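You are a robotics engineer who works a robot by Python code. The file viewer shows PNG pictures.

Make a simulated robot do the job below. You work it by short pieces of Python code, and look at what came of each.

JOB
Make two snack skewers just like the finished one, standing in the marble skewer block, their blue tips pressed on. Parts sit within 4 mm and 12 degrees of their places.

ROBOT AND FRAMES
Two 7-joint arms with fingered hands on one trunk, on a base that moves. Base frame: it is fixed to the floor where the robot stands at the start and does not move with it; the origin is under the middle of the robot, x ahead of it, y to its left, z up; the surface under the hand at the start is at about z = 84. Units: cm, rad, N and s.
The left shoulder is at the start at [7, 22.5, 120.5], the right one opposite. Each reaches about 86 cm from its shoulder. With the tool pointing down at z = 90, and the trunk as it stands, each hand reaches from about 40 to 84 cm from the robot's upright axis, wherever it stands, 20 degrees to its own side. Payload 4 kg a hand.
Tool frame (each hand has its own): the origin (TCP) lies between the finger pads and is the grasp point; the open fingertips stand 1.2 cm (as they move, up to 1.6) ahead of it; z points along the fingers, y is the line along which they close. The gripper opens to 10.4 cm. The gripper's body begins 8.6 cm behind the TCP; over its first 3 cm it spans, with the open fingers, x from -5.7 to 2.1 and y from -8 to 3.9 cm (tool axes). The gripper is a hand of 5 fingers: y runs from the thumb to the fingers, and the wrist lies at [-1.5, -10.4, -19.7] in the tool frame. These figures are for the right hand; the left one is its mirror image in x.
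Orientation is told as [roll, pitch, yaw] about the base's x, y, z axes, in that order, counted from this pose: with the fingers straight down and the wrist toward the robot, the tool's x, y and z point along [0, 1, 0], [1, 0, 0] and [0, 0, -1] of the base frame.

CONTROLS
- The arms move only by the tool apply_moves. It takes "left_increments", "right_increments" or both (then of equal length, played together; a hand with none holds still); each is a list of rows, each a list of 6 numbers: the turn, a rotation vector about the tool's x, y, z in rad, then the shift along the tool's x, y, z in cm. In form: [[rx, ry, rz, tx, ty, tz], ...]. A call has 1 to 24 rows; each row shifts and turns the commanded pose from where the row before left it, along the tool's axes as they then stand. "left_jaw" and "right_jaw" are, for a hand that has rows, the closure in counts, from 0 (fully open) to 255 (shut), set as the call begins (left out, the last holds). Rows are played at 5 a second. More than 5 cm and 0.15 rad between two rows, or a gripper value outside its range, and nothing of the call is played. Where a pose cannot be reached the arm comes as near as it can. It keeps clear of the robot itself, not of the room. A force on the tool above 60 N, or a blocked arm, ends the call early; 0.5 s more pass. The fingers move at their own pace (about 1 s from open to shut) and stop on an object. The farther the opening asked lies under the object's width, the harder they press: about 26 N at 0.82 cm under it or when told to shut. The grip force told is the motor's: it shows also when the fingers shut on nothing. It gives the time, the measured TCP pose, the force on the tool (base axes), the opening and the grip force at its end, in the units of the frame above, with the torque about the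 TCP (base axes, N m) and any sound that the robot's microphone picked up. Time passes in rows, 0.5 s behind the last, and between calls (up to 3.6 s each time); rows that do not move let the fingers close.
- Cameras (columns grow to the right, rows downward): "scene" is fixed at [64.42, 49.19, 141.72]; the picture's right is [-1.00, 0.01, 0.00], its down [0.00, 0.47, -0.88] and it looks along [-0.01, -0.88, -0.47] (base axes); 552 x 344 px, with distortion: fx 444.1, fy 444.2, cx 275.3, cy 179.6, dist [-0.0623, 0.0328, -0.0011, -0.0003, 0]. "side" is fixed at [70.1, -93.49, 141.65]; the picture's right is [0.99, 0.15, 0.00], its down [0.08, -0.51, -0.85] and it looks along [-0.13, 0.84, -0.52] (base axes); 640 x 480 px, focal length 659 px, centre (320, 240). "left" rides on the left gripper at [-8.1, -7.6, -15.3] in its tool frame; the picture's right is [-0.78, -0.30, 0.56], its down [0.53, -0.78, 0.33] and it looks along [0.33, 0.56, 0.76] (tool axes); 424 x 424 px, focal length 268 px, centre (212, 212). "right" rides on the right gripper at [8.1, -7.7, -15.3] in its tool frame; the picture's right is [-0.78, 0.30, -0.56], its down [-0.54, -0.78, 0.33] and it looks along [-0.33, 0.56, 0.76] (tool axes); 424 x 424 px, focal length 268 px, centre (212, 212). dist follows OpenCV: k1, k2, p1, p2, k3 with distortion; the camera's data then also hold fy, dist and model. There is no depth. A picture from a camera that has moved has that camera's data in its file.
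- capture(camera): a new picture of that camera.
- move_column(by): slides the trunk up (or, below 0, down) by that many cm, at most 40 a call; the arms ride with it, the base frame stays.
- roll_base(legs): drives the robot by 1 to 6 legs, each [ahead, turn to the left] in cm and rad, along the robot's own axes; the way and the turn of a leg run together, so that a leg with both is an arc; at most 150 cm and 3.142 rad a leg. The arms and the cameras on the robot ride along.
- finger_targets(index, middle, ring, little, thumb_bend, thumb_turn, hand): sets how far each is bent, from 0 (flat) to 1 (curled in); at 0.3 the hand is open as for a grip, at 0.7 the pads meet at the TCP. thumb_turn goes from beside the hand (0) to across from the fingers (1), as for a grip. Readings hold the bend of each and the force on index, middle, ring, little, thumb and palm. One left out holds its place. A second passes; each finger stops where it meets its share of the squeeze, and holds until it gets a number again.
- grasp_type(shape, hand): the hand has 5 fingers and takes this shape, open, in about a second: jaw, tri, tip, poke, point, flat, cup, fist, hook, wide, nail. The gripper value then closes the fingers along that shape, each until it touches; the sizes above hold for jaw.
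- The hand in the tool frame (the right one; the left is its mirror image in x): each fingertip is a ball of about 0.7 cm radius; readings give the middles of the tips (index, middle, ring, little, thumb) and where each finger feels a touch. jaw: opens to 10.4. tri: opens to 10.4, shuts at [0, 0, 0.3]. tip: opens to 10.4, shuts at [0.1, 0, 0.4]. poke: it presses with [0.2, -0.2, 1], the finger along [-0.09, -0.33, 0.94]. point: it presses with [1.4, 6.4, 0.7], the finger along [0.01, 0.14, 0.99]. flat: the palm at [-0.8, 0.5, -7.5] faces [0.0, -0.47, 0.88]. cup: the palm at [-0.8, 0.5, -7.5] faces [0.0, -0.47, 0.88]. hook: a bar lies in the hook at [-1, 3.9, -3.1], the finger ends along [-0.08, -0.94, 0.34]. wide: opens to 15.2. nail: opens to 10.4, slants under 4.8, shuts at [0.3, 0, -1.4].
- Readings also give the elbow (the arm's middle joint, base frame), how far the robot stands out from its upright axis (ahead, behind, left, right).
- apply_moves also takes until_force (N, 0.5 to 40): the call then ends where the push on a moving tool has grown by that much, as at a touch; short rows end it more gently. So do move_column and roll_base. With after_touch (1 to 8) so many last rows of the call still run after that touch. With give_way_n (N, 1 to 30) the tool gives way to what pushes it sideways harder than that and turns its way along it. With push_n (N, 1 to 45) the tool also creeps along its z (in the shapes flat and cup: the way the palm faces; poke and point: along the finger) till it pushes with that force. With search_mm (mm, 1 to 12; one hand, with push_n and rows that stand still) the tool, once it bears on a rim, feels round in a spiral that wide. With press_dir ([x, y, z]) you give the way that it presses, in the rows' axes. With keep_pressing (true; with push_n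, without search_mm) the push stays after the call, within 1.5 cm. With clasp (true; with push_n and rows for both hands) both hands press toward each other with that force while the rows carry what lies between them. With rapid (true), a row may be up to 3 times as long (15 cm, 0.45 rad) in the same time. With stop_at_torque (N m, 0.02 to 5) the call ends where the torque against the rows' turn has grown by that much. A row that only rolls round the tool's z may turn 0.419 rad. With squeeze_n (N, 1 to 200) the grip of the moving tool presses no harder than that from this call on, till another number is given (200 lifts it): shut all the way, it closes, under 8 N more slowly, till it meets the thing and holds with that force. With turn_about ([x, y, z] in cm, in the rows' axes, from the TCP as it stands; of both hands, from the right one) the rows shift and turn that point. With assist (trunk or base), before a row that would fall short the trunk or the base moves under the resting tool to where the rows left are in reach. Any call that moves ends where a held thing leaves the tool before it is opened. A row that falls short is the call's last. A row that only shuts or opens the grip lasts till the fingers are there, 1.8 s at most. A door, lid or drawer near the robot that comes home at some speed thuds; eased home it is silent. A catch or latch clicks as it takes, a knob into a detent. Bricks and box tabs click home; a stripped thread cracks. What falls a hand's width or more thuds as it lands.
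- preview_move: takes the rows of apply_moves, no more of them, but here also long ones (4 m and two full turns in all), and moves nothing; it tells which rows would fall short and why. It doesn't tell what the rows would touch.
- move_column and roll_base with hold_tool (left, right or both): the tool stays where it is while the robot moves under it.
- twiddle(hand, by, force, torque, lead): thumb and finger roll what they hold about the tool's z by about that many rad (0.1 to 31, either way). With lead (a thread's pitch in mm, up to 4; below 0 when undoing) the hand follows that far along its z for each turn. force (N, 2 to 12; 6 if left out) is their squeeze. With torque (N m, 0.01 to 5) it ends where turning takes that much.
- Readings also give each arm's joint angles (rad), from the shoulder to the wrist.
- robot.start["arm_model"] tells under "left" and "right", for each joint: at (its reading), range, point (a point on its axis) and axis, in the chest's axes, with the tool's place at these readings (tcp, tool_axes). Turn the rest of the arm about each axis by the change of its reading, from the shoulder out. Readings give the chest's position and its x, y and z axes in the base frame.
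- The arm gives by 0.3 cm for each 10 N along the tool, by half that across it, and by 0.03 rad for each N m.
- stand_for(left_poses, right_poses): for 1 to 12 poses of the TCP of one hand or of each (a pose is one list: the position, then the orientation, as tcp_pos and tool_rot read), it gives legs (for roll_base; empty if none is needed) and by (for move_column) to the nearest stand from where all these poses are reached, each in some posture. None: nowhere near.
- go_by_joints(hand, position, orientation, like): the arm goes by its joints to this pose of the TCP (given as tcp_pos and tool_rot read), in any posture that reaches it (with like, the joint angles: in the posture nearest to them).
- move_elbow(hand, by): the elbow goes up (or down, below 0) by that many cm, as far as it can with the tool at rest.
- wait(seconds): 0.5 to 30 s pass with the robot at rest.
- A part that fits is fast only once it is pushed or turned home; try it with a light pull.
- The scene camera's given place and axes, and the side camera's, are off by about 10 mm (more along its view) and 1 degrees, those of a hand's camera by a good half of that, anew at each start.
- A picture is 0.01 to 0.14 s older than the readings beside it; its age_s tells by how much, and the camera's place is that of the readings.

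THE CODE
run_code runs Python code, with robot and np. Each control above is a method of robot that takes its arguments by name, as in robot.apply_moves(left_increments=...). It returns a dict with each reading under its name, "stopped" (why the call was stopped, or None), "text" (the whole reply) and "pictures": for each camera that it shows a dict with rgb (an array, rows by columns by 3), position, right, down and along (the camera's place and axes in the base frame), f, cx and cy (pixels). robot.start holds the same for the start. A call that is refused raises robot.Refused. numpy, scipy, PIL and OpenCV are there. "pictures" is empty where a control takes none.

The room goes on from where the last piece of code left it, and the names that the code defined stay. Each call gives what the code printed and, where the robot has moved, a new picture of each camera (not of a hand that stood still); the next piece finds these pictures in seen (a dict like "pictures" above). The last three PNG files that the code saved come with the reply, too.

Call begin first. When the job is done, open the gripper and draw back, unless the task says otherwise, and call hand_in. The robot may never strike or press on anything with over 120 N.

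Request:
begin()

```text
The code runs in /workdir/runs/start0.
time_s: 0.0
left_tcp_pos: [53.25, -3.03, 112.77]
left_tool_rot: [0.001, -0.002, 0.0]
left_force: [0.3, 0.1, 0.7]
left_wrist_torque: [0.03, -0.01, 0.03]
left_opening: 10.38
left_finger_force: 0.0
left_shape: jaw
left_bend: [0.3, 0.3, 0.3, 0.3, 0.3, 0.97]
left_finger forces: [0.0, 0.0, 0.0, 0.1, 0.0, 0.0]
left_fingertips: [[-0.64, 5.83, 0.31], [1.08, 5.88, 0.41], [2.79, 5.94, 0.0], [4.28, 5.73, -1.87], [0.08, -5.95, 0.24]]
left_joint angles: [1.593, 0.209, -1.222, 1.723, 0.981, -1.822, 1.326]
left_elbow: [39.69, 27.6, 121.83]
right_tcp_pos: [41.38, -40.94, 117.7]
right_tool_rot: [-0.001, -0.001, -0.001]
right_force: [0.8, -0.3, 0.0]
right_wrist_torque: [0.0, -0.01, -0.02]
right_opening: 10.37
right_finger_force: 0.1
right_shape: jaw
right_bend: [0.3, 0.3, 0.3, 0.3, 0.3, 0.97]
right_finger forces: [0.0, 0.0, 0.0, 0.0, 0.0, 0.0]
right_fingertips: [[0.53, 5.76, 0.29], [-1.08, 5.88, 0.39], [-2.82, 5.87, 0.01], [-4.29, 5.7, -1.91], [0.02, -5.84, 0.11]]
right_joint angles: [0.616, 1.3, 0.178, 2.096, 1.405, -1.831, 0.475]
right_elbow: [13.4, -54.38, 114.35]
trunk travel left (down, up): [-70.0, 24.0]
robot x, y, heading: [-0.25, -0.42, -0.002]
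stands out: [60.9, 27.0, 33.9, 61.8]
chest position: [-0.02, -0.04, 120.45]
chest axes: [[1.0, 0.0, -0.0002], [0.0, 1.0, 0.0002], [0.0002, -0.0002, 1.0]]
at 0 s; pictures: scene, right, left, side
```

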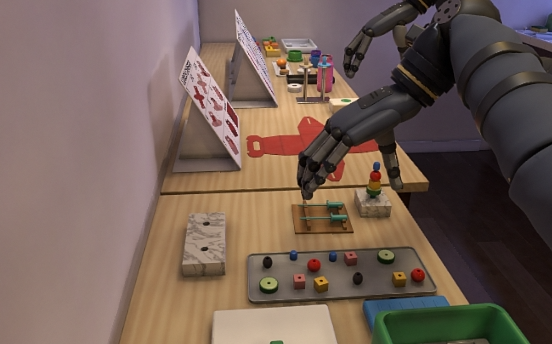

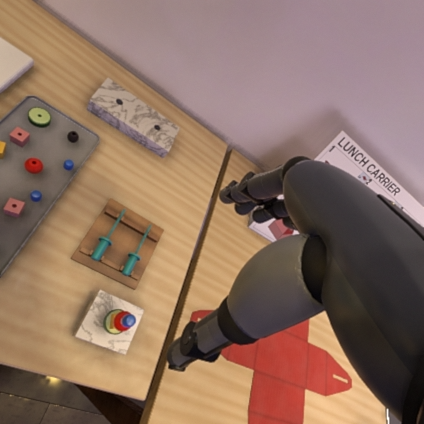

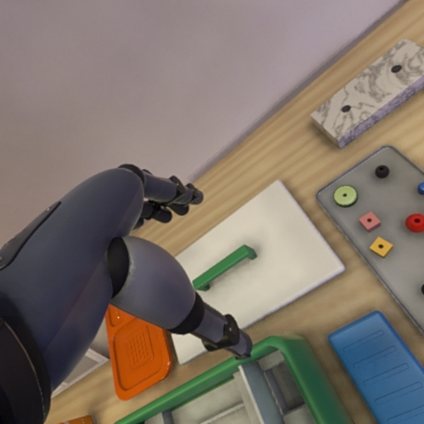

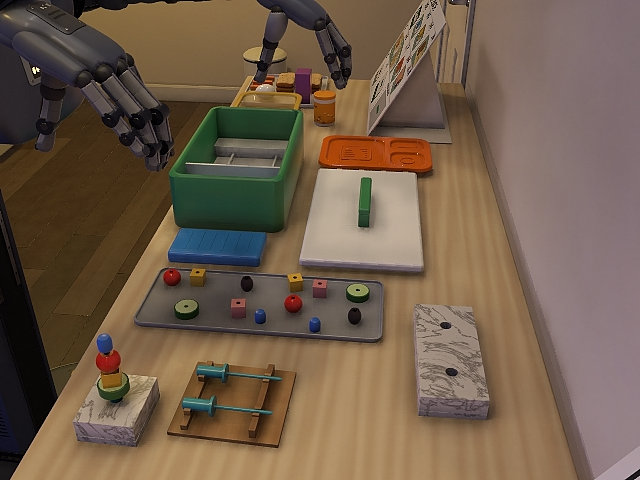

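```python
import numpy as np, cv2
from PIL import Image
S=robot.start
print(S.keys())
for k,v in S['pictures'].items():
    print(k,{a:(b if a!='rgb' else b.shape) for a,b in v.items()})
def crop(p,x0,y0,x1,y1,s,name):
    im=Image.fromarray(p['rgb'] if isinstance(p,dict) else p).crop((x0,y0,x1,y1))
    im=im.resize((int((x1-x0)*s),int((y1-y0)*s)),Image.BICUBIC); im.save(name)
P0=S['pictures']
crop(P0['side'],60,250,320,460,4,'a.png')
crop(P0['scene'],230,150,450,320,5,'b.png')
crop(P0['right'],0,70,200,370,4,'c.png')
print(S['arm_model'])
```

```text
dict_keys(['stopped', 'text', 'time_s', 'left_tcp_pos', 'left_tool_rot', 'left_force', 'left_wrist_torque', 'left_opening', 'left_finger_force', 'left_shape', 'left_bend', 'left_finger forces', 'left_fingertips', 'left_joint angles', 'left_elbow', 'right_tcp_pos', 'right_tool_rot', 'right_force', 'right_wrist_torque', 'right_opening', 'right_finger_force', 'right_shape', 'right_bend', 'right_finger forces', 'right_fingertips', 'right_joint angles', 'right_elbow', 'trunk travel left (down, up)', 'robot x, y, heading', 'stands out', 'chest position', 'chest axes', 'pictures', 'arm_model'])
scene {'position': array([ 64.42,  49.19, 141.72]), 'right': array([-1.    ,  0.0074,  0.    ]), 'down': array([ 0.0035,  0.468 , -0.8837]), 'along': array([-0.0065, -0.8837, -0.468 ]), 'f': 444.1, 'cx': 275.3, 'cy': 179.6, 'fy': 444.2, 'dist': array([-0.0623,  0.0328, -0.0011, -0.0003,  0.    ]), 'model': 'radial', 'age_s': 0.062, 'rgb': (344, 552, 3)}
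right {'position': array([ 33.73, -32.8 , 132.97]), 'right': array([ 0.2959, -0.7754,  0.558 ]), 'down': array([-0.7775, -0.5348, -0.331 ]), 'along': array([ 0.555 , -0.3359, -0.761 ]), 'f': 267.7, 'cx': 212.0, 'cy': 212.0, 'age_s': 0.034, 'rgb': (424, 424, 3)}
left {'position': array([ 45.72, -11.06, 128.18]), 'right': array([-0.2947, -0.7764, -0.557 ]), 'down': array([-0.7779,  0.5335, -0.3321]), 'along': array([ 0.5551,  0.3354, -0.7612]), 'f': 267.7, 'cx': 212.0, 'cy': 212.0, 'age_s': 0.028, 'rgb': (424, 424, 3)}
side {'position': array([ 70.1 , -93.49, 141.65]), 'right': array([0.9885, 0.1512, 0.    ]), 'down': array([ 0.0785, -0.5131, -0.8548]), 'along': array([-0.1293,  0.8449, -0.519 ]), 'f': 659.4, 'cx': 320.0, 'cy': 240.0, 'age_s': 0.102, 'rgb': (480, 640, 3)}
{'left': {'at': [1.59383, 0.20996, -1.22103, 1.72212, 0.9807, -1.82195, 1.32628], 'range': [[-1.15192, 2.96706], [-0.40143, 2.56563], [-2.56563, 2.56563], [0.03491, 2.51327], [-2.86234, 2.86234], [-2.00713, 2.00713], [-3.00197, 3.00197]], 'point': [[6.98, 15.52, 0.01], [6.98, 22.52, 0.0], [16.66, 24.58, 0.23], [39.62, 27.56, 1.45], [41.99, 18.37, 4.97], [42.8, -1.44, 12.13], [46.11, -1.44, 7.74]], 'axis': [[0.0, -1.0, 0.0002], [-0.0233, 0.0002, 0.9997], [-0.9778, -0.2083, -0.0227], [0.0932, -0.3353, -0.9375], [-0.0382, 0.9397, -0.3399], [-0.7747, -0.2426, -0.5839], [-0.6018, -0.0001, 0.7986]], 'slides': [False, False, False, False, False, False, False], 'tcp': [53.24, -2.94, -7.59], 'tool_axes': [[-0.0005, 1.0, -0.0003], [1.0, 0.0005, 0.0], [0.0, -0.0003, -1.0]]}, 'right': {'at': [0.6161, 1.29975, 0.1782, 2.09614, 1.40429, -1.83033, 0.47473], 'range': [[-1.15192, 2.96706], [-0.40143, 2.56563], [-2.56563, 2.56563], [0.03491, 2.51327], [-2.86234, 2.86234], [-2.00713, 2.00713], [-3.00197, 3.00197]], 'point':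 [[6.98, -15.48, 0.01], [6.98, -22.48, 0.01], [8.51, -32.02, -2.15], [13.49, -54.37, -5.78], [19.74, -51.7, 1.72], [30.96, -42.37, 16.94], [34.27, -42.37, 12.55]], 'axis': [[0.0, -1.0, 0.0002], [-0.8161, -0.0001, -0.578], [0.1547, -0.9635, -0.2183], [-0.6926, -0.2633, 0.6715], [0.5319, 0.4423, 0.7221], [0.3657, -0.8891, 0.2753], [0.6017, 0.0002, -0.7987]], 'slides': [False, False, False, False, False, False, False], 'tcp': [41.4, -40.87, -2.78], 'tool_axes': [[-0.0006, 1.0, -0.0002], [1.0, 0.0006, -0.0001], [-0.0001, -0.0002, -1.0]]}}
at 0 s; pictures: a.png, b.png, c.png
```

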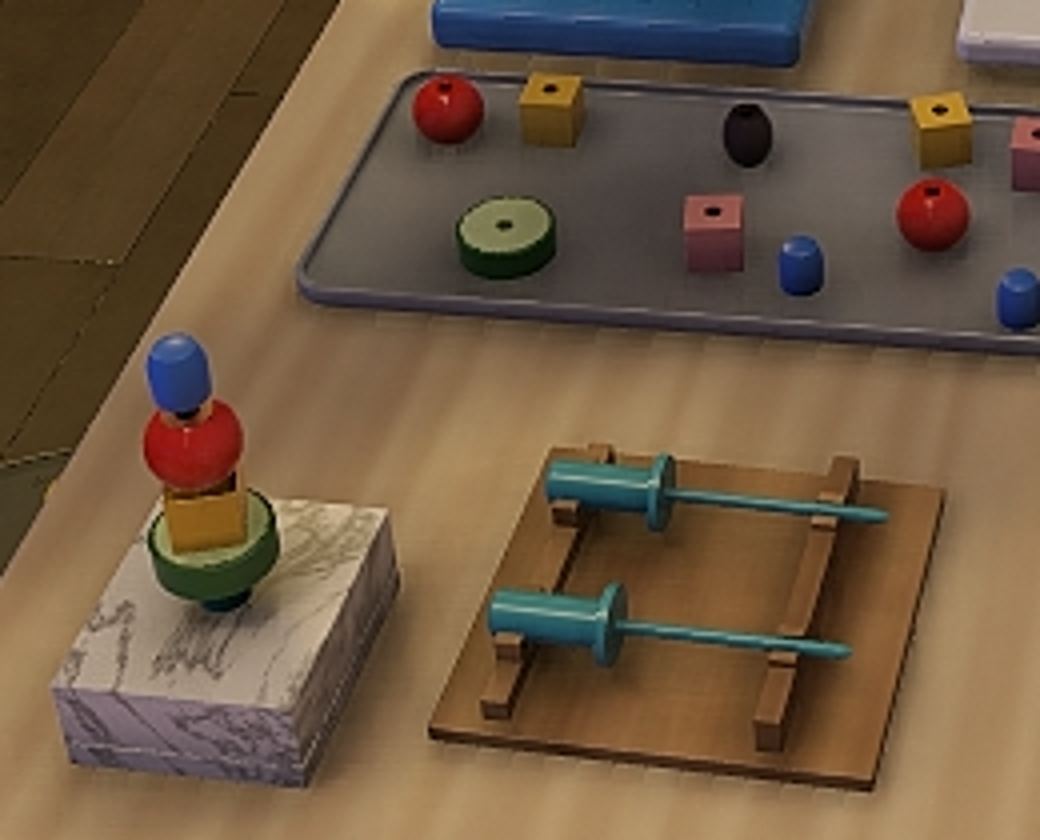

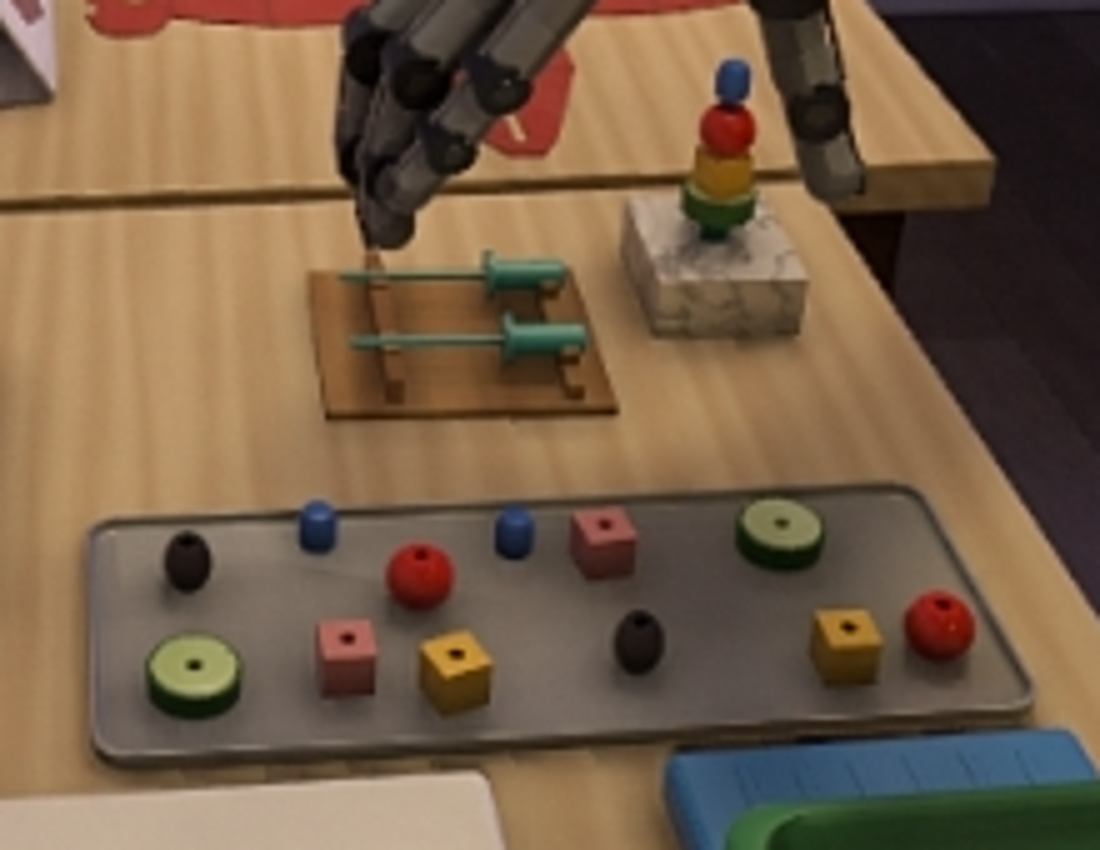

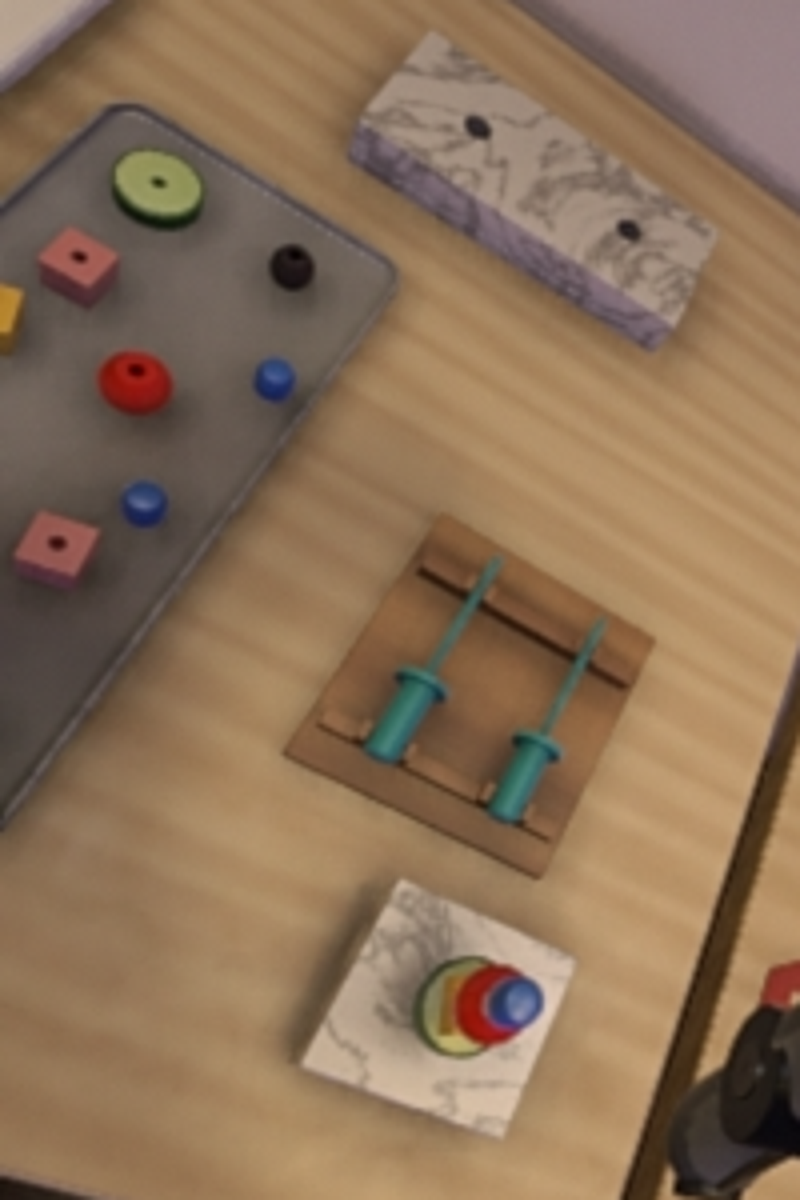

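```python
from scipy.spatial.transform import Rotation as Rot
from scipy.optimize import least_squares
np.set_printoptions(precision=3,suppress=True,linewidth=160)
R0=np.array([[0,1,0],[1,0,0],[0,0,-1.]]).T
def rpy2R(r): return Rot.from_euler('xyz',r).as_matrix()@R0
def R2rpy(R): return Rot.from_matrix(R@R0.T).as_euler('xyz')
def camR(c):
    M=np.array([c['right'],c['down'],c['along']]).T
    U,_,V=np.linalg.svd(M); return U@V
def proj(c,X):
    X=np.atleast_2d(np.array(X,float)); q=(X-c['position'])@camR(c)
    x=q[:,0]/q[:,2]; y=q[:,1]/q[:,2]
    if 'dist' in c:
        k1,k2,p1,p2,k3=c['dist']; r2=x*x+y*y; d=1+k1*r2+k2*r2**2+k3*r2**3
        x,y=x*d+2*p1*x*y+p2*(r2+2*x*x), y*d+p1*(r2+2*y*y)+2*p2*x*y
    return np.c_[c['f']*x+c['cx'],c.get('fy',c['f'])*y+c['cy']]
def ray(c,uv):
    if 'dist' in c:
        K=np.array([[c['f'],0,c['cx']],[0,c['fy'],c['cy']],[0,0,1]])
        x,y=cv2.undistortPoints(np.array([[uv]],float),K,np.array(c['dist']))[0,0]
    else: x,y=(uv[0]-c['cx'])/c['f'],(uv[1]-c['cy'])/c['f']
    d=camR(c)@np.array([x,y,1]); return d/np.linalg.norm(d)
def onz(c,uv,z):
    d=ray(c,uv); return c['position']+d*(z-c['position'][2])/d[2]
def tri(obs):
    A=np.zeros((3,3));b=np.zeros(3)
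    for c,uv in obs:
        d=ray(c,uv);M=np.eye(3)-np.outer(d,d);A+=M;b+=M@c['position']
    X=np.linalg.solve(A,b)
    return X,[np.round(proj(c,X)[0]-uv,1) for c,uv in obs]
sd,sc,rc,lc=P0['side'],P0['scene'],P0['right'],P0['left']
pts={'hole1':[(sd,(445,325)),(sc,(204.5,249)),(rc,(119.5,102)),(lc,(346,108))],
'hole2':[(sd,(451.5,372)),(sc,(207.5,224)),(rc,(157,127.5)),(lc,(397,69))],
'cuc far':[(sd,(358,290)),(sc,(268.8,283)),(rc,(39.5,115.7)),(lc,(345,195))],
'cuc near':[(sd,(186,306.3)),(sc,(386.3,254.8))],
'tom far':[(sd,(293,298)),(sc,(314,260.6)),(rc,(34,162.7))],
'sample tip':[(sd,(104.5,337)),(sc,(376.8,163)),(rc,(130,320))],
'sk1 tip':[(sd,(282,379)),(sc,(300,218.5)),(rc,(124.5,209))],
'sk2 tip':[(sd,(273,413)),(sc,(298,205.3)),(rc,(151,224.5))],
'sk1 end':[(sd,(197,370)),(sc,(347,217.5)),(rc,(95.5,257.5))],
'sk2 end':[(sd,(182.5,403)),(sc,(343.5,204.6)),(rc,(126,273))],
}
for k,o in pts.items(): print(k,*tri(o))
```

```text
hole1 [ 77.255 -23.492  87.168] [array([9.6, 0.5]), array([4.8, 0.9]), array([-2.8, -3.3]), array([ 5.4, -1.4])]
hole2 [ 77.858 -32.467  87.18 ] [array([9.8, 0.7]), array([4. , 1.1]), array([-2.6, -2.9]), array([ 6.7, -2.8])]
cuc far [ 64.564 -15.231  85.473] [array([5.7, 1. ]), array([3.2, 0.5]), array([-2.7, -3.5]), array([ 5.3, -0.4])]
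cuc near [ 40.809 -23.395  85.903] [array([2.4, 1. ]), array([ 1.6, -0.7])]
tom far [ 55.602 -20.631  86.759] [array([3.2, 2.3]), array([ 3.3, -0.7]), array([-0.1, -1.6])]
sample tip [ 39.465 -43.57   96.776] [array([-0.4,  1.2]), array([2.6, 0.4]), array([ 2.9, -4.5])]
sk1 tip [ 57.279 -36.426  86.417] [array([4.1, 3.1]), array([ 3.7, -0.6]), array([ 0.3, -2.2])]
sk2 tip [ 57.394 -42.084  86.534] [array([4.2, 3.6]), array([ 3.8, -0.6]), array([ 0.2, -2.5])]
sk1 end [ 46.755 -36.586  86.626] [array([3.2, 2.5]), array([ 2.5, -1. ]), array([-0.1, -1.2])]
sk2 end [ 46.795 -42.172  86.707] [array([3. , 2.6]), array([ 2.3, -0.9]), array([-0.2, -1.3])]
at 0 s; pictures: none, as the robot has not moved
```

```python
last=dict(S)
def upd(r):
    global last
    last={**last,**r}
    if r.get('stopped'): print('STOPPED:',r['stopped'])
    return r
def pose(h,r=None):
    r=r or last
    return np.array(r[h+'_tcp_pos'],float),rpy2R(r[h+'_tool_rot'])
def rows_between(p0,Ra,p1,Rb,step=4.0,astep=0.13,n=None):
    rv=Rot.from_matrix(Ra.T@Rb).as_rotvec()
    if n is None: n=max(1,int(np.ceil(max(np.linalg.norm(p1-p0)/step,np.linalg.norm(rv)/astep))))
    rows=[];R=Ra.copy();dR=Rot.from_rotvec(rv/n).as_matrix()
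    for i in range(n):
        rows.append([float(x) for x in list(rv/n)+list(R.T@(p1-p0)/n)]);R=R@dR
    return rows
def brief(h,r=None):
    r=r or last
    print(h,'p',r[h+'_tcp_pos'],'rot',r[h+'_tool_rot'],'F',r[h+'_force'],'open',r[h+'_opening'],'gf',r[h+'_finger_force'],'ff',r[h+'_finger forces'])
def go(h,p,R=None,step=4.0,astep=0.13,jaw=None,check=True,quiet=False,**kw):
    p0,Ra=pose(h); R=Ra if R is None else R
    rows=rows_between(p0,Ra,np.array(p,float),R,step,astep)
    for i in range(0,len(rows),24):
        a={h+'_increments':rows[i:i+24]}
        if jaw is not None: a[h+'_jaw']=jaw
        r=upd(robot.apply_moves(**a,**kw))
        if r['stopped']: break
    if not quiet: brief(h)
    return r
def prev(h,targets):
    p0,Ra=pose(h);rows=[]
    for p,R in targets:
        rows+=rows_between(p0,Ra,np.array(p,float),R,n=1);p0,Ra=np.array(p,float),R
    return robot.preview_move(**{h+'_increments':rows})['text']
def jaw(h,v,n=1,**kw):
    return upd(robot.apply_moves(**{h+'_increments':[[0]*6]*n,h+'_jaw':int(v)},**kw))
ims=[]
for sh in ['tri','tip','nail']:
    r=upd(robot.grasp_type(shape=sh,hand='right'))
    print(sh,r['right_fingertips'],r['right_bend'],r['right_opening'])
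    for v in (150,200,235):
        r=jaw('right',v); print(' ',v,r['right_fingertips'],r['right_bend'],r['right_opening'])
    ims.append(np.hstack([r['pictures']['right']['rgb'],cv2.resize(robot.capture(camera='side')['pictures']['side']['rgb'][:212,:212],(424,424))]))
print(r['text'])
Image.fromarray(np.vstack(ims)).save('a.png')
```

```text
tri [[0.9, 5.79, 0.3], [-0.9, 5.85, 0.43], [-2.46, -0.73, -5.01], [-3.71, -0.85, -5.6], [0.02, -5.84, 0.11]] [0.31, 0.3, 0.92, 0.92, 0.3, 0.97] 10.2
  150 [[0.89, 2.66, 0.41], [-0.88, 2.83, 0.34], [-2.51, -0.64, -5.45], [-3.58, -0.88, -6.18], [0.02, -2.81, 0.33]] [0.54, 0.54, 0.95, 0.96, 0.54, 1.0] 4.16
  200 [[0.91, 1.7, 0.38], [-0.85, 1.7, 0.41], [-2.53, -0.67, -5.55], [-3.58, -0.88, -6.18], [0.0, -1.65, 0.33]] [0.62, 0.62, 0.95, 0.97, 0.63, 1.0] 1.91
  235 [[0.89, 1.1, 0.38], [-0.92, 1.09, 0.41], [-2.59, -0.71, -5.46], [-3.66, -0.74, -6.15], [0.03, -1.14, 0.35]] [0.67, 0.68, 0.95, 0.96, 0.67, 1.0] 0.82
Traceback (most recent call last):
  File "code3", line 44, in <module>
    ims.append(np.hstack([r['pictures']['right']['rgb'],cv2.resize(robot.capture(camera='side')['pictures']['side']['rgb'][:212,:212],(424,424))]))
                          ~~~~~~~~~~~~~^^^^^^^^^
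KeyError: 'right'
at 5 s; pictures: scene, right, side
```

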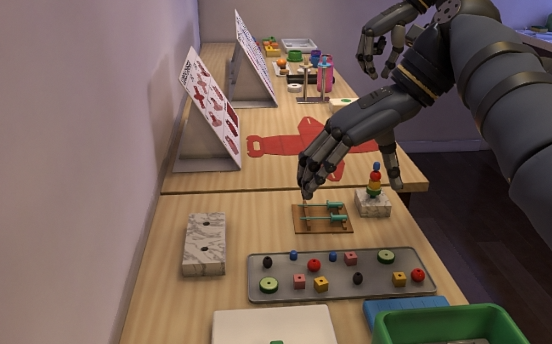

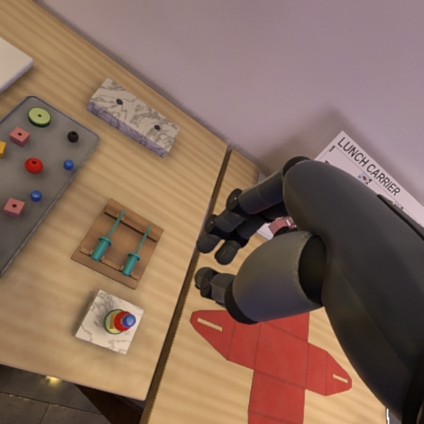

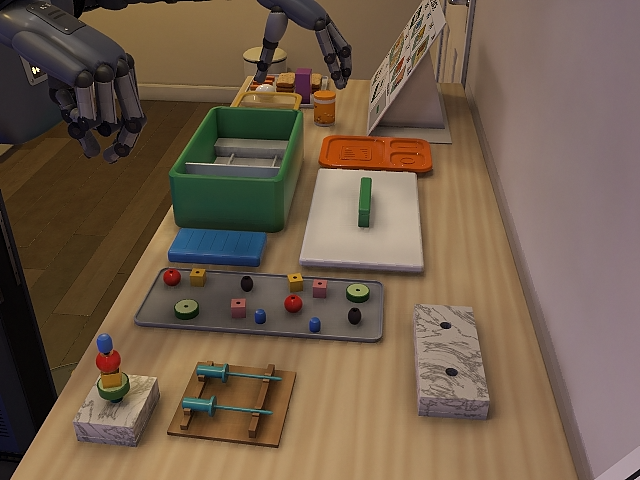

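```python
def cap(c):
    r=robot.capture(camera=c); p=r['pictures'][c]
    if 'right_tcp_pos' in r: upd(r)
    p=dict(p); p['rd']={k:v for k,v in last.items() if k not in('pictures','text','arm_model')}; p['name']=c
    return p
ims=[]
for sh in ['tri','tip','nail']:
    r=upd(robot.grasp_type(shape=sh,hand='right'))
    print(sh,r['right_fingertips'],r['right_bend'],r['right_opening'])
    for v in (150,200):
        r=jaw('right',v); print(' ',v,r['right_fingertips'],r['right_bend'],r['right_opening'])
    ims.append(np.hstack([cv2.resize(cap('right')['rgb'][150:362,140:352],(530,530),interpolation=cv2.INTER_CUBIC),cv2.resize(cap('side')['rgb'][:212,:212],(530,530),interpolation=cv2.INTER_CUBIC)]))
print(r['text'])
print(robot.capture(camera='right').keys())
Image.fromarray(np.vstack(ims)).save('a.png')
```

```text
tri [[0.86, 5.47, 0.41], [-0.8, 5.64, 0.37], [-2.59, -0.71, -5.46], [-3.66, -0.74, -6.15], [0.0, -5.52, 0.34]] [0.33, 0.32, 0.95, 0.96, 0.34, 0.98] 9.65
  150 [[0.85, 2.77, 0.37], [-0.85, 2.79, 0.35], [-2.59, -0.71, -5.46], [-3.53, -0.82, -6.16], [-0.02, -2.94, 0.26]] [0.54, 0.54, 0.95, 0.96, 0.54, 1.0] 4.22
  200 [[0.93, 1.76, 0.37], [-0.83, 1.77, 0.37], [-2.59, -0.71, -5.46], [-3.53, -0.82, -6.16], [-0.03, -1.91, 0.3]] [0.62, 0.62, 0.95, 0.96, 0.61, 1.0] 2.36
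tip [[0.07, 5.69, 0.4], [-0.94, -0.41, -4.55], [-2.59, -0.71, -5.46], [-3.53, -0.82, -6.16], [0.01, -5.82, 0.19]] [0.31, 0.92, 0.95, 0.96, 0.34, 0.98] 9.72
  150 [[-0.03, 2.77, 0.41], [-0.84, -0.43, -4.67], [-2.59, -0.71, -5.46], [-3.66, -0.82, -6.14], [-0.04, -2.97, 0.3]] [0.54, 0.93, 0.95, 0.96, 0.54, 1.0] 4.27
  200 [[0.07, 1.55, 0.28], [-0.92, -0.38, -4.82], [-2.54, -0.7, -5.62], [-3.57, -0.87, -6.16], [-0.04, -1.76, 0.31]] [0.63, 0.93, 0.95, 0.96, 0.62, 1.0] 2.22
nail [[0.08, 5.73, 0.31], [-0.93, -0.37, -4.73], [-2.5, -0.73, -5.5], [-3.57, -0.87, -6.16], [0.06, -5.78, 0.15]] [0.32, 0.93, 0.95, 0.96, 0.35, 0.98] 9.07
  150 [[0.1, 2.79, -1.43], [-0.93, -0.37, -4.73], [-2.5, -0.73, -5.5], [-3.57, -0.87, -6.16], [0.11, -2.92, -1.45]] [0.63, 0.93, 0.95, 0.96, 0.41, 1.0] 4.24
  200 [[0.44, 1.72, -1.41], [-0.83, -0.41, -4.82], [-2.5, -0.73, -5.5], [-3.57, -0.87, -6.16], [0.17, -1.83, -1.51]] [0.72, 0.93, 0.95, 0.96, 0.5, 1.0] 2.11
time_s: 17.1
left_tcp_pos: [53.25, -3.03, 112.77]
left_tool_rot: [0.001, -0.002, 0.0]
left_force: [-0.4, 0.8, 0.1]
left_mean force: [0.04, 0.13, 0.07]
left_wrist_torque: [-0.01, -0.02, -0.01]
left_opening: 10.38
left_finger_force: 0.1
left_shape: jaw
left_bend: [0.3, 0.3, 0.3, 0.3, 0.3, 0.97]
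left_finger forces: [0.0, 0.0, 0.0, 0.0, 0.0, 0.0]
left_fingertips: [[-0.64, 5.83, 0.31], [1.08, 5.88, 0.41], [2.79, 5.94, 0.0], [4.28, 5.73, -1.87], [0.08, -5.95, 0.24]]
left_joint angles: [1.593, 0.209, -1.222, 1.723, 0.981, -1.822, 1.326]
left_elbow: [39.69, 27.6, 121.83]
right_tcp_pos: [41.38, -40.94, 117.71]
right_tool_rot: [-0.001, -0.001, -0.001]
right_force: [-0.1, 0.2, -0.6]
right_mean force: [0.08, -0.09, -0.06]
right_wrist_torque: [-0.01, 0.03, -0.05]
right_opening: 2.11
right_finger_force: 0.1
right_shape: nail
right_bend: [0.72, 0.93, 0.95, 0.96, 0.5, 1.0]
right_finger forces: [0.0, 0.0, 0.0, 0.1, 0.1, 0.1]
right_fingertips: [[0.44, 1.72, -1.41], [-0.83, -0.41, -4.82], [-2.5, -0.73, -5.5], [-3.57, -0.87, -6.16], [0.17, -1.83, -1.51]]
right_joint angles: [0.616, 1.3, 0.178, 2.096, 1.405, -1.831, 0.475]
right_elbow: [13.4, -54.38, 114.35]
right joints allow a turn about the tool's z of: [0.524, -1.745]
trunk travel left (down, up): [-70.0, 24.0]
robot x, y, heading: [-0.25, -0.42, -0.002]
stands out: [60.9, 27.0, 33.9, 61.8]
chest position: [-0.02, -0.04, 120.45]
chest axes: [[1.0, 0.0, -0.0001], [0.0, 1.0, 0.0002], [0.0001, -0.0002, 1.0]]
dict_keys(['stopped', 'text', 'taken', 'pictures'])
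at 17 s; pictures: scene, right, side, a.png
```

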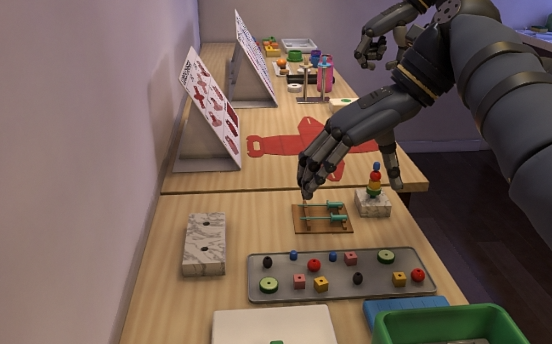

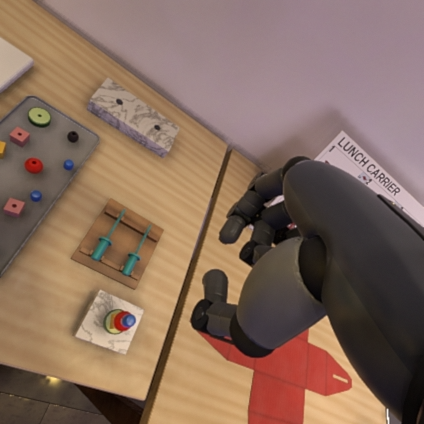

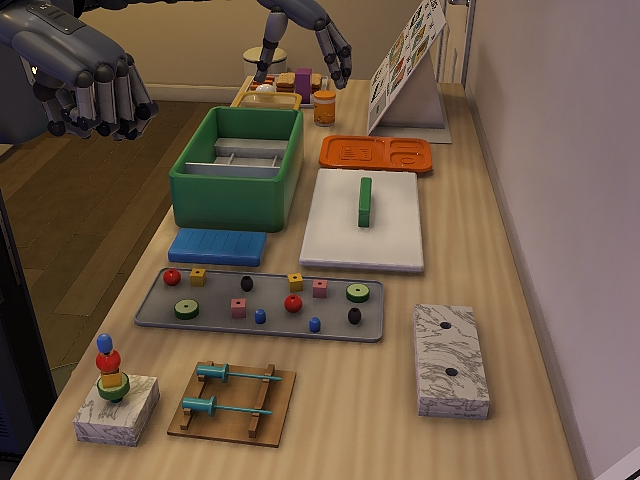

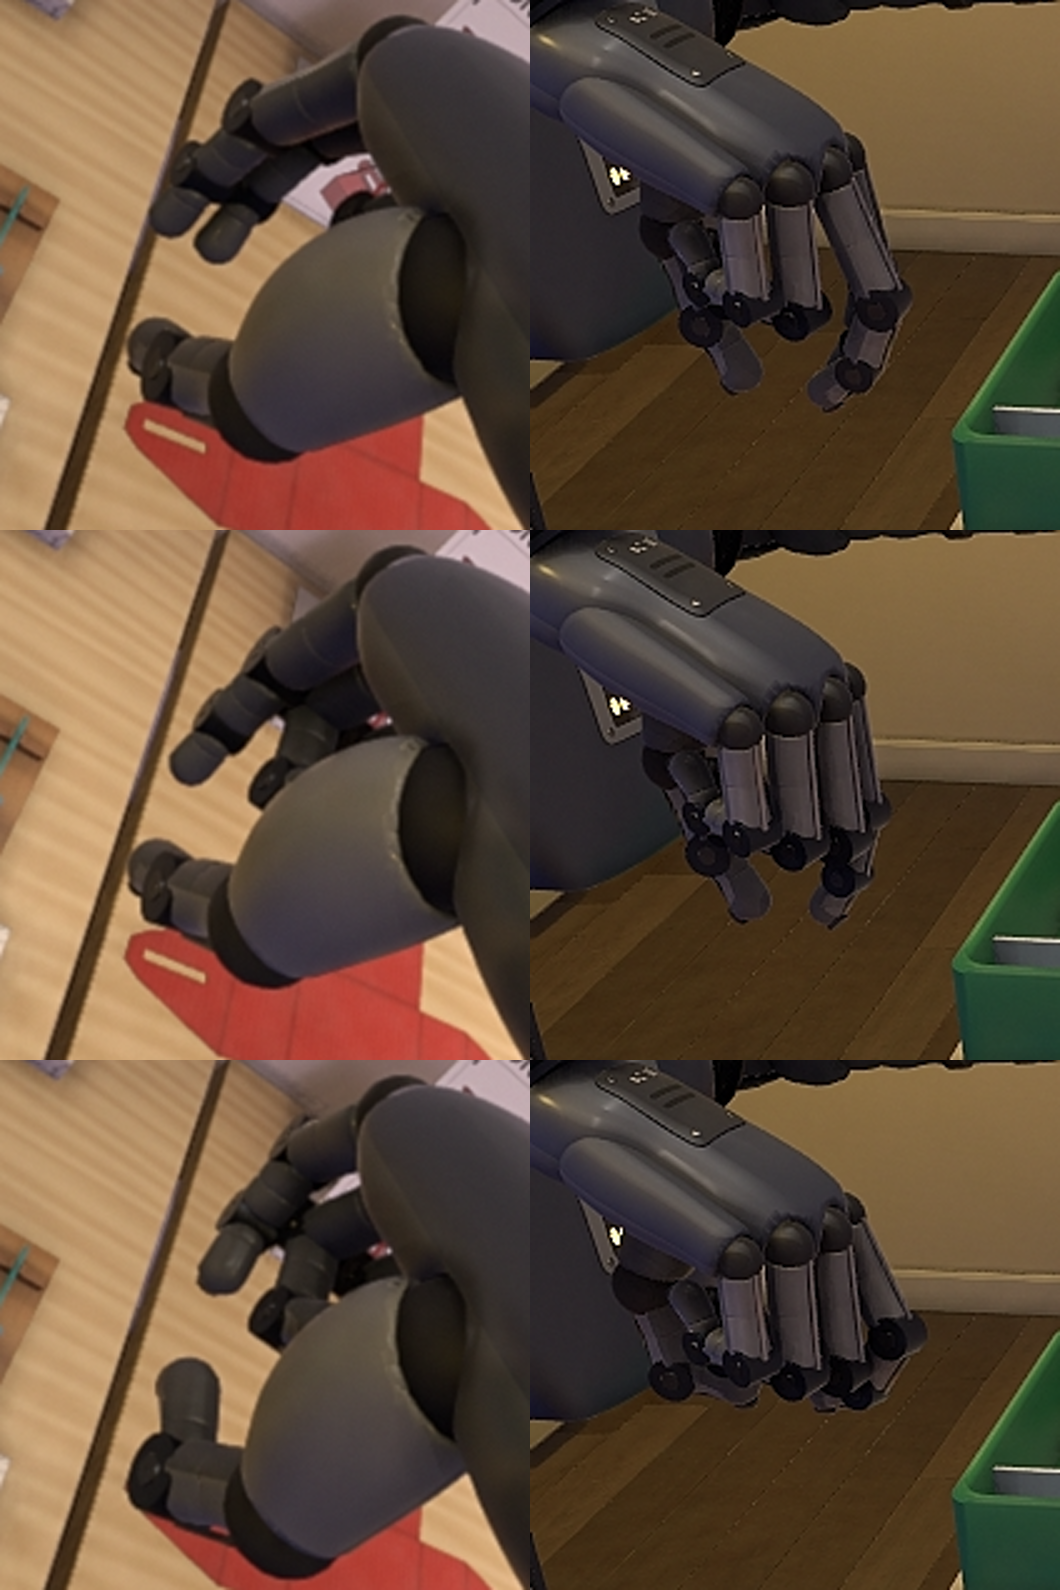

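```python
upd(robot.grasp_type(shape='tip',hand='right')); jaw('right',200)
go('left',[45,22,120])
CAM0={}
for h in('right','left'):
    p,R=pose(h,S); c=P0[h]
    CAM0[h]=(R.T@(c['position']-p),R.T@camR(c)); print(CAM0[h])
def lookpose(h,target,rpy,dist,uv):
    R=rpy2R(rpy); t,C=CAM0[h]
    d=C@np.array([(uv[0]-212)/267.7,(uv[1]-212)/267.7,1]); d/=np.linalg.norm(d)
    return np.array(target)-R@(t+d*dist),R
sv=[([56,-20,86],[0,0,0],36,(120,190)),
([56,-20,86],[0,0,0.6],36,(120,190)),
([62,-21,86],[0,0.3,0.9],33,(120,190)),
([70,-25,86],[0,0.3,0.4],33,(130,170)),
([77,-28,87],[0,0,0.4],29,(140,190)),
([77,-28,87],[0,0,-0.2],29,(140,170)),
([66,-22,86],[0.3,-0.2,0],32,(130,170)),
([60,-20,86],[0.2,0.2,-0.5],33,(130,170)),
([45,-20,86],[0,0.3,0],33,(120,200)),
([52,-39,86],[0,0.2,0],33,(120,200)),
([52,-39,86],[0,0,0.7],33,(120,200)),
]
T=[lookpose('right',*s) for s in sv]
for p,R in T: print(p,R2rpy(R))
for t in T: print(prev('right',[t]))
```

```text
left p [44.86, 22.4, 120.16] rot [0.001, -0.002, 0.0] F [1.0, -0.2, -0.3] open 10.37 gf 0.1 ff [0.1, 0.1, 0.0, 0.0, 0.1, 0.0]
(array([  8.117,  -7.643, -15.286]), array([[-0.776, -0.535, -0.335],
       [ 0.297, -0.777,  0.555],
       [-0.557,  0.331,  0.762]]))
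(array([ -8.015,  -7.499, -15.433]), array([[-0.777,  0.533,  0.335],
       [-0.296, -0.779,  0.554],
       [ 0.556,  0.331,  0.763]]))
[ 46.117 -27.302 102.149] [0. 0. 0.]
[ 51.966 -31.607 102.149] [0.  0.  0.6]
[ 65.256 -28.752 101.415] [-0.   0.3  0.9]
[ 66.971 -34.653 100.788] [-0.   0.3  0.4]
[ 72.462 -36.247  96.407] [0.  0.  0.4]
[ 66.919 -33.053  95.521] [ 0.   0.  -0.2]
[ 54.425 -32.735  92.398] [ 0.3 -0.2  0. ]
[ 47.892 -24.757  98.321] [ 0.2  0.2 -0.5]
[ 41.916 -26.745 101.583] [0.  0.3 0. ]
[ 47.376 -45.745 101.198] [0.  0.2 0. ]
[ 50.569 -49.023  99.976] [0.  0.  0.7]
every row is in reach
right fingertips at the last pose, as now bent (base frame): [[47.8, -27.2, 101.8], [45.7, -28.1, 106.9], [45.4, -29.7, 107.7], [45.3, -30.8, 108.4], [44.2, -27.2, 101.9]]
every row is in reach
right fingertips at the last pose, as now bent (base frame): [[53.4, -30.6, 101.7], [52.1, -32.5, 106.8], [52.8, -34.0, 107.6], [53.3, -35.0, 108.3], [50.4, -32.6, 101.8]]
every row is in reach
right fingertips at the last pose, as now bent (base frame): [[66.2, -27.5, 100.5], [66.6, -28.4, 106.0], [67.8, -29.5, 106.8], [68.7, -30.1, 107.5], [64.1, -30.1, 101.7]]
every row is in reach
right fingertips at the last pose, as now bent (base frame): [[68.4, -34.0, 99.9], [68.3, -35.0, 105.4], [68.8, -36.5, 106.2], [69.4, -37.4, 106.9], [65.2, -35.3, 101.0]]
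every row is in reach
right fingertips at the last pose, as now bent (base frame): [[74.0, -35.5, 96.0], [72.4, -37.1, 101.1], [72.8, -38.7, 101.9], [73.1, -39.8, 102.6], [70.7, -36.9, 96.1]]
every row is in reach
right fingertips at the last pose, as now bent (base frame): [[68.6, -33.3, 95.1], [66.3, -33.7, 100.2], [65.7, -35.3, 101.0], [65.4, -36.3, 101.7], [65.0, -32.6, 95.2]]
every row is in reach
right fingertips at the last pose, as now bent (base frame): [[56.1, -32.5, 92.3], [53.2, -34.9, 96.4], [52.8, -36.7, 96.7], [52.7, -37.9, 97.0], [52.6, -32.6, 91.7]]
every row is in reach
right fingertips at the last pose, as now bent (base frame): [[49.3, -25.4, 97.6], [47.4, -26.5, 102.7], [46.4, -27.9, 103.3], [45.9, -29.0, 103.7], [46.2, -23.7, 98.4]]
every row is in reach
right fingertips at the last pose, as now bent (base frame): [[43.4, -26.7, 100.7], [42.9, -27.6, 106.2], [42.9, -29.2, 107.1], [43.0, -30.3, 107.7], [40.0, -26.7, 101.9]]
every row is in reach
right fingertips at the last pose, as now bent (base frame): [[49.0, -45.7, 100.5], [47.9, -46.6, 105.9], [47.8, -48.2, 106.7], [47.8, -49.3, 107.4], [45.5, -45.7, 101.3]]
every row is in reach
right fingertips at the last pose, as now bent (base frame): [[51.9, -47.9, 99.6], [50.9, -49.9, 104.7], [51.7, -51.3, 105.4], [52.3, -52.2, 106.1], [49.1, -50.2, 99.7]]
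at 23 s; pictures: scene, left, side
```

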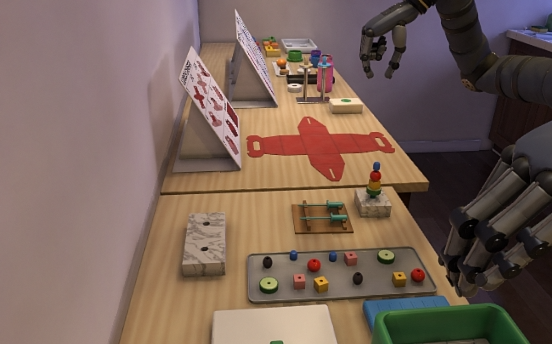

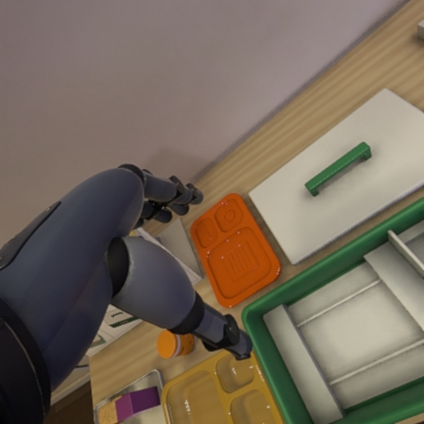

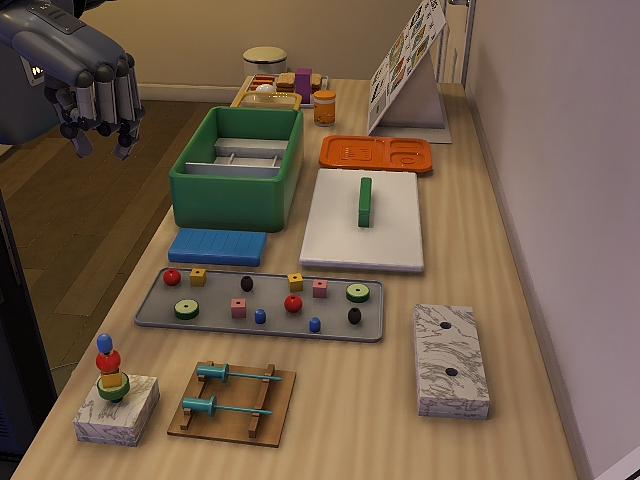

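```python
VIEWS=[]
for i,(p,R) in enumerate(T):
    p=p.copy(); p[2]=max(p[2],99.0)
    if i in(8,9,10): p[2]=max(p[2],103.5)
    r=go('right',p,R,quiet=True)
    if r['stopped']: break
    upd(robot.wait(seconds=0.5))
    c=cap('right'); VIEWS.append(c)
    pp,RR=pose('right')
    print(i,pp-p,Rot.from_matrix(R.T@RR).as_rotvec(),RR.T@(c['position']-pp),Rot.from_matrix(CAM0['right'][1].T@RR.T@camR(c)).as_rotvec(),last['chest position'])
def sheet(L,name,cols=3,s=1):
    L=[cv2.resize(x['rgb'] if isinstance(x,dict) else x,None,fx=s,fy=s,interpolation=cv2.INTER_CUBIC) for x in L]
    while len(L)%cols: L.append(np.zeros_like(L[0]))
    Image.fromarray(np.vstack([np.hstack(L[i:i+cols]) for i in range(0,len(L),cols)])).save(name)
sheet(VIEWS[:6],'a.png'); sheet(VIEWS[6:],'b.png')
```

```text
0 [-0.087  0.102 -0.079] [-0.001 -0.001  0.001] [  8.107  -7.403 -15.436] [ 0.003 -0.003 -0.   ] [-0.08, 0.01, 120.54]
1 [ 0.194 -0.103  0.001] [-0.008  0.005 -0.006] [  8.211  -7.61  -15.511] [0.001 0.001 0.001] [-0.08, 0.02, 120.54]
2 [ 0.054  0.002 -0.125] [0.01  0.004 0.006] [  8.131  -7.624 -15.487] [ 0.001 -0.001  0.001] [-0.07, 0.01, 120.54]
3 [-0.081  0.003  0.092] [-0.     0.003  0.001] [  8.123  -7.663 -15.411] [ 0.003  0.    -0.001] [0.07, 0.03, 120.49]
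4 [-0.032 -0.053  0.07 ] [-0.001 -0.007 -0.001] [  8.222  -7.717 -15.356] [-0.001  0.001 -0.   ] [0.07, 0.03, 120.49]
5 [-0.019  0.073 -0.07 ] [-0.005  0.008  0.001] [  8.162  -7.551 -15.393] [ 0.003 -0.001 -0.002] [0.13, 0.13, 120.41]
6 [-0.015 -0.055  0.1  ] [ 0.008 -0.002 -0.005] [  8.201  -7.533 -15.366] [0.003 0.001 0.001] [0.1, -0.01, 120.39]
7 [-0.092  0.247  0.07 ] [ 0.002 -0.005  0.001] [  7.933  -7.558 -15.407] [0.004 0.001 0.001] [-0.01, 0.02, 120.54]
8 [ 0.164 -0.245  0.   ] [-0.004  0.002 -0.   ] [  8.201  -7.723 -15.401] [ 0.002  0.    -0.001] [-0.01, 0.0, 120.57]
9 [-0.116  0.125  0.09 ] [-0.002 -0.005 -0.001] [  8.158  -7.565 -15.321] [ 0.    -0.002  0.003] [-0.02, 0.01, 120.57]
10 [ 0.101 -0.037 -0.22 ] [0.001 0.008 0.004] [  8.05   -7.74  -15.408] [0.001 0.    0.   ] [-0.0, -0.01, 120.57]
at 47 s; pictures: scene, right, side, a.png, b.png
```

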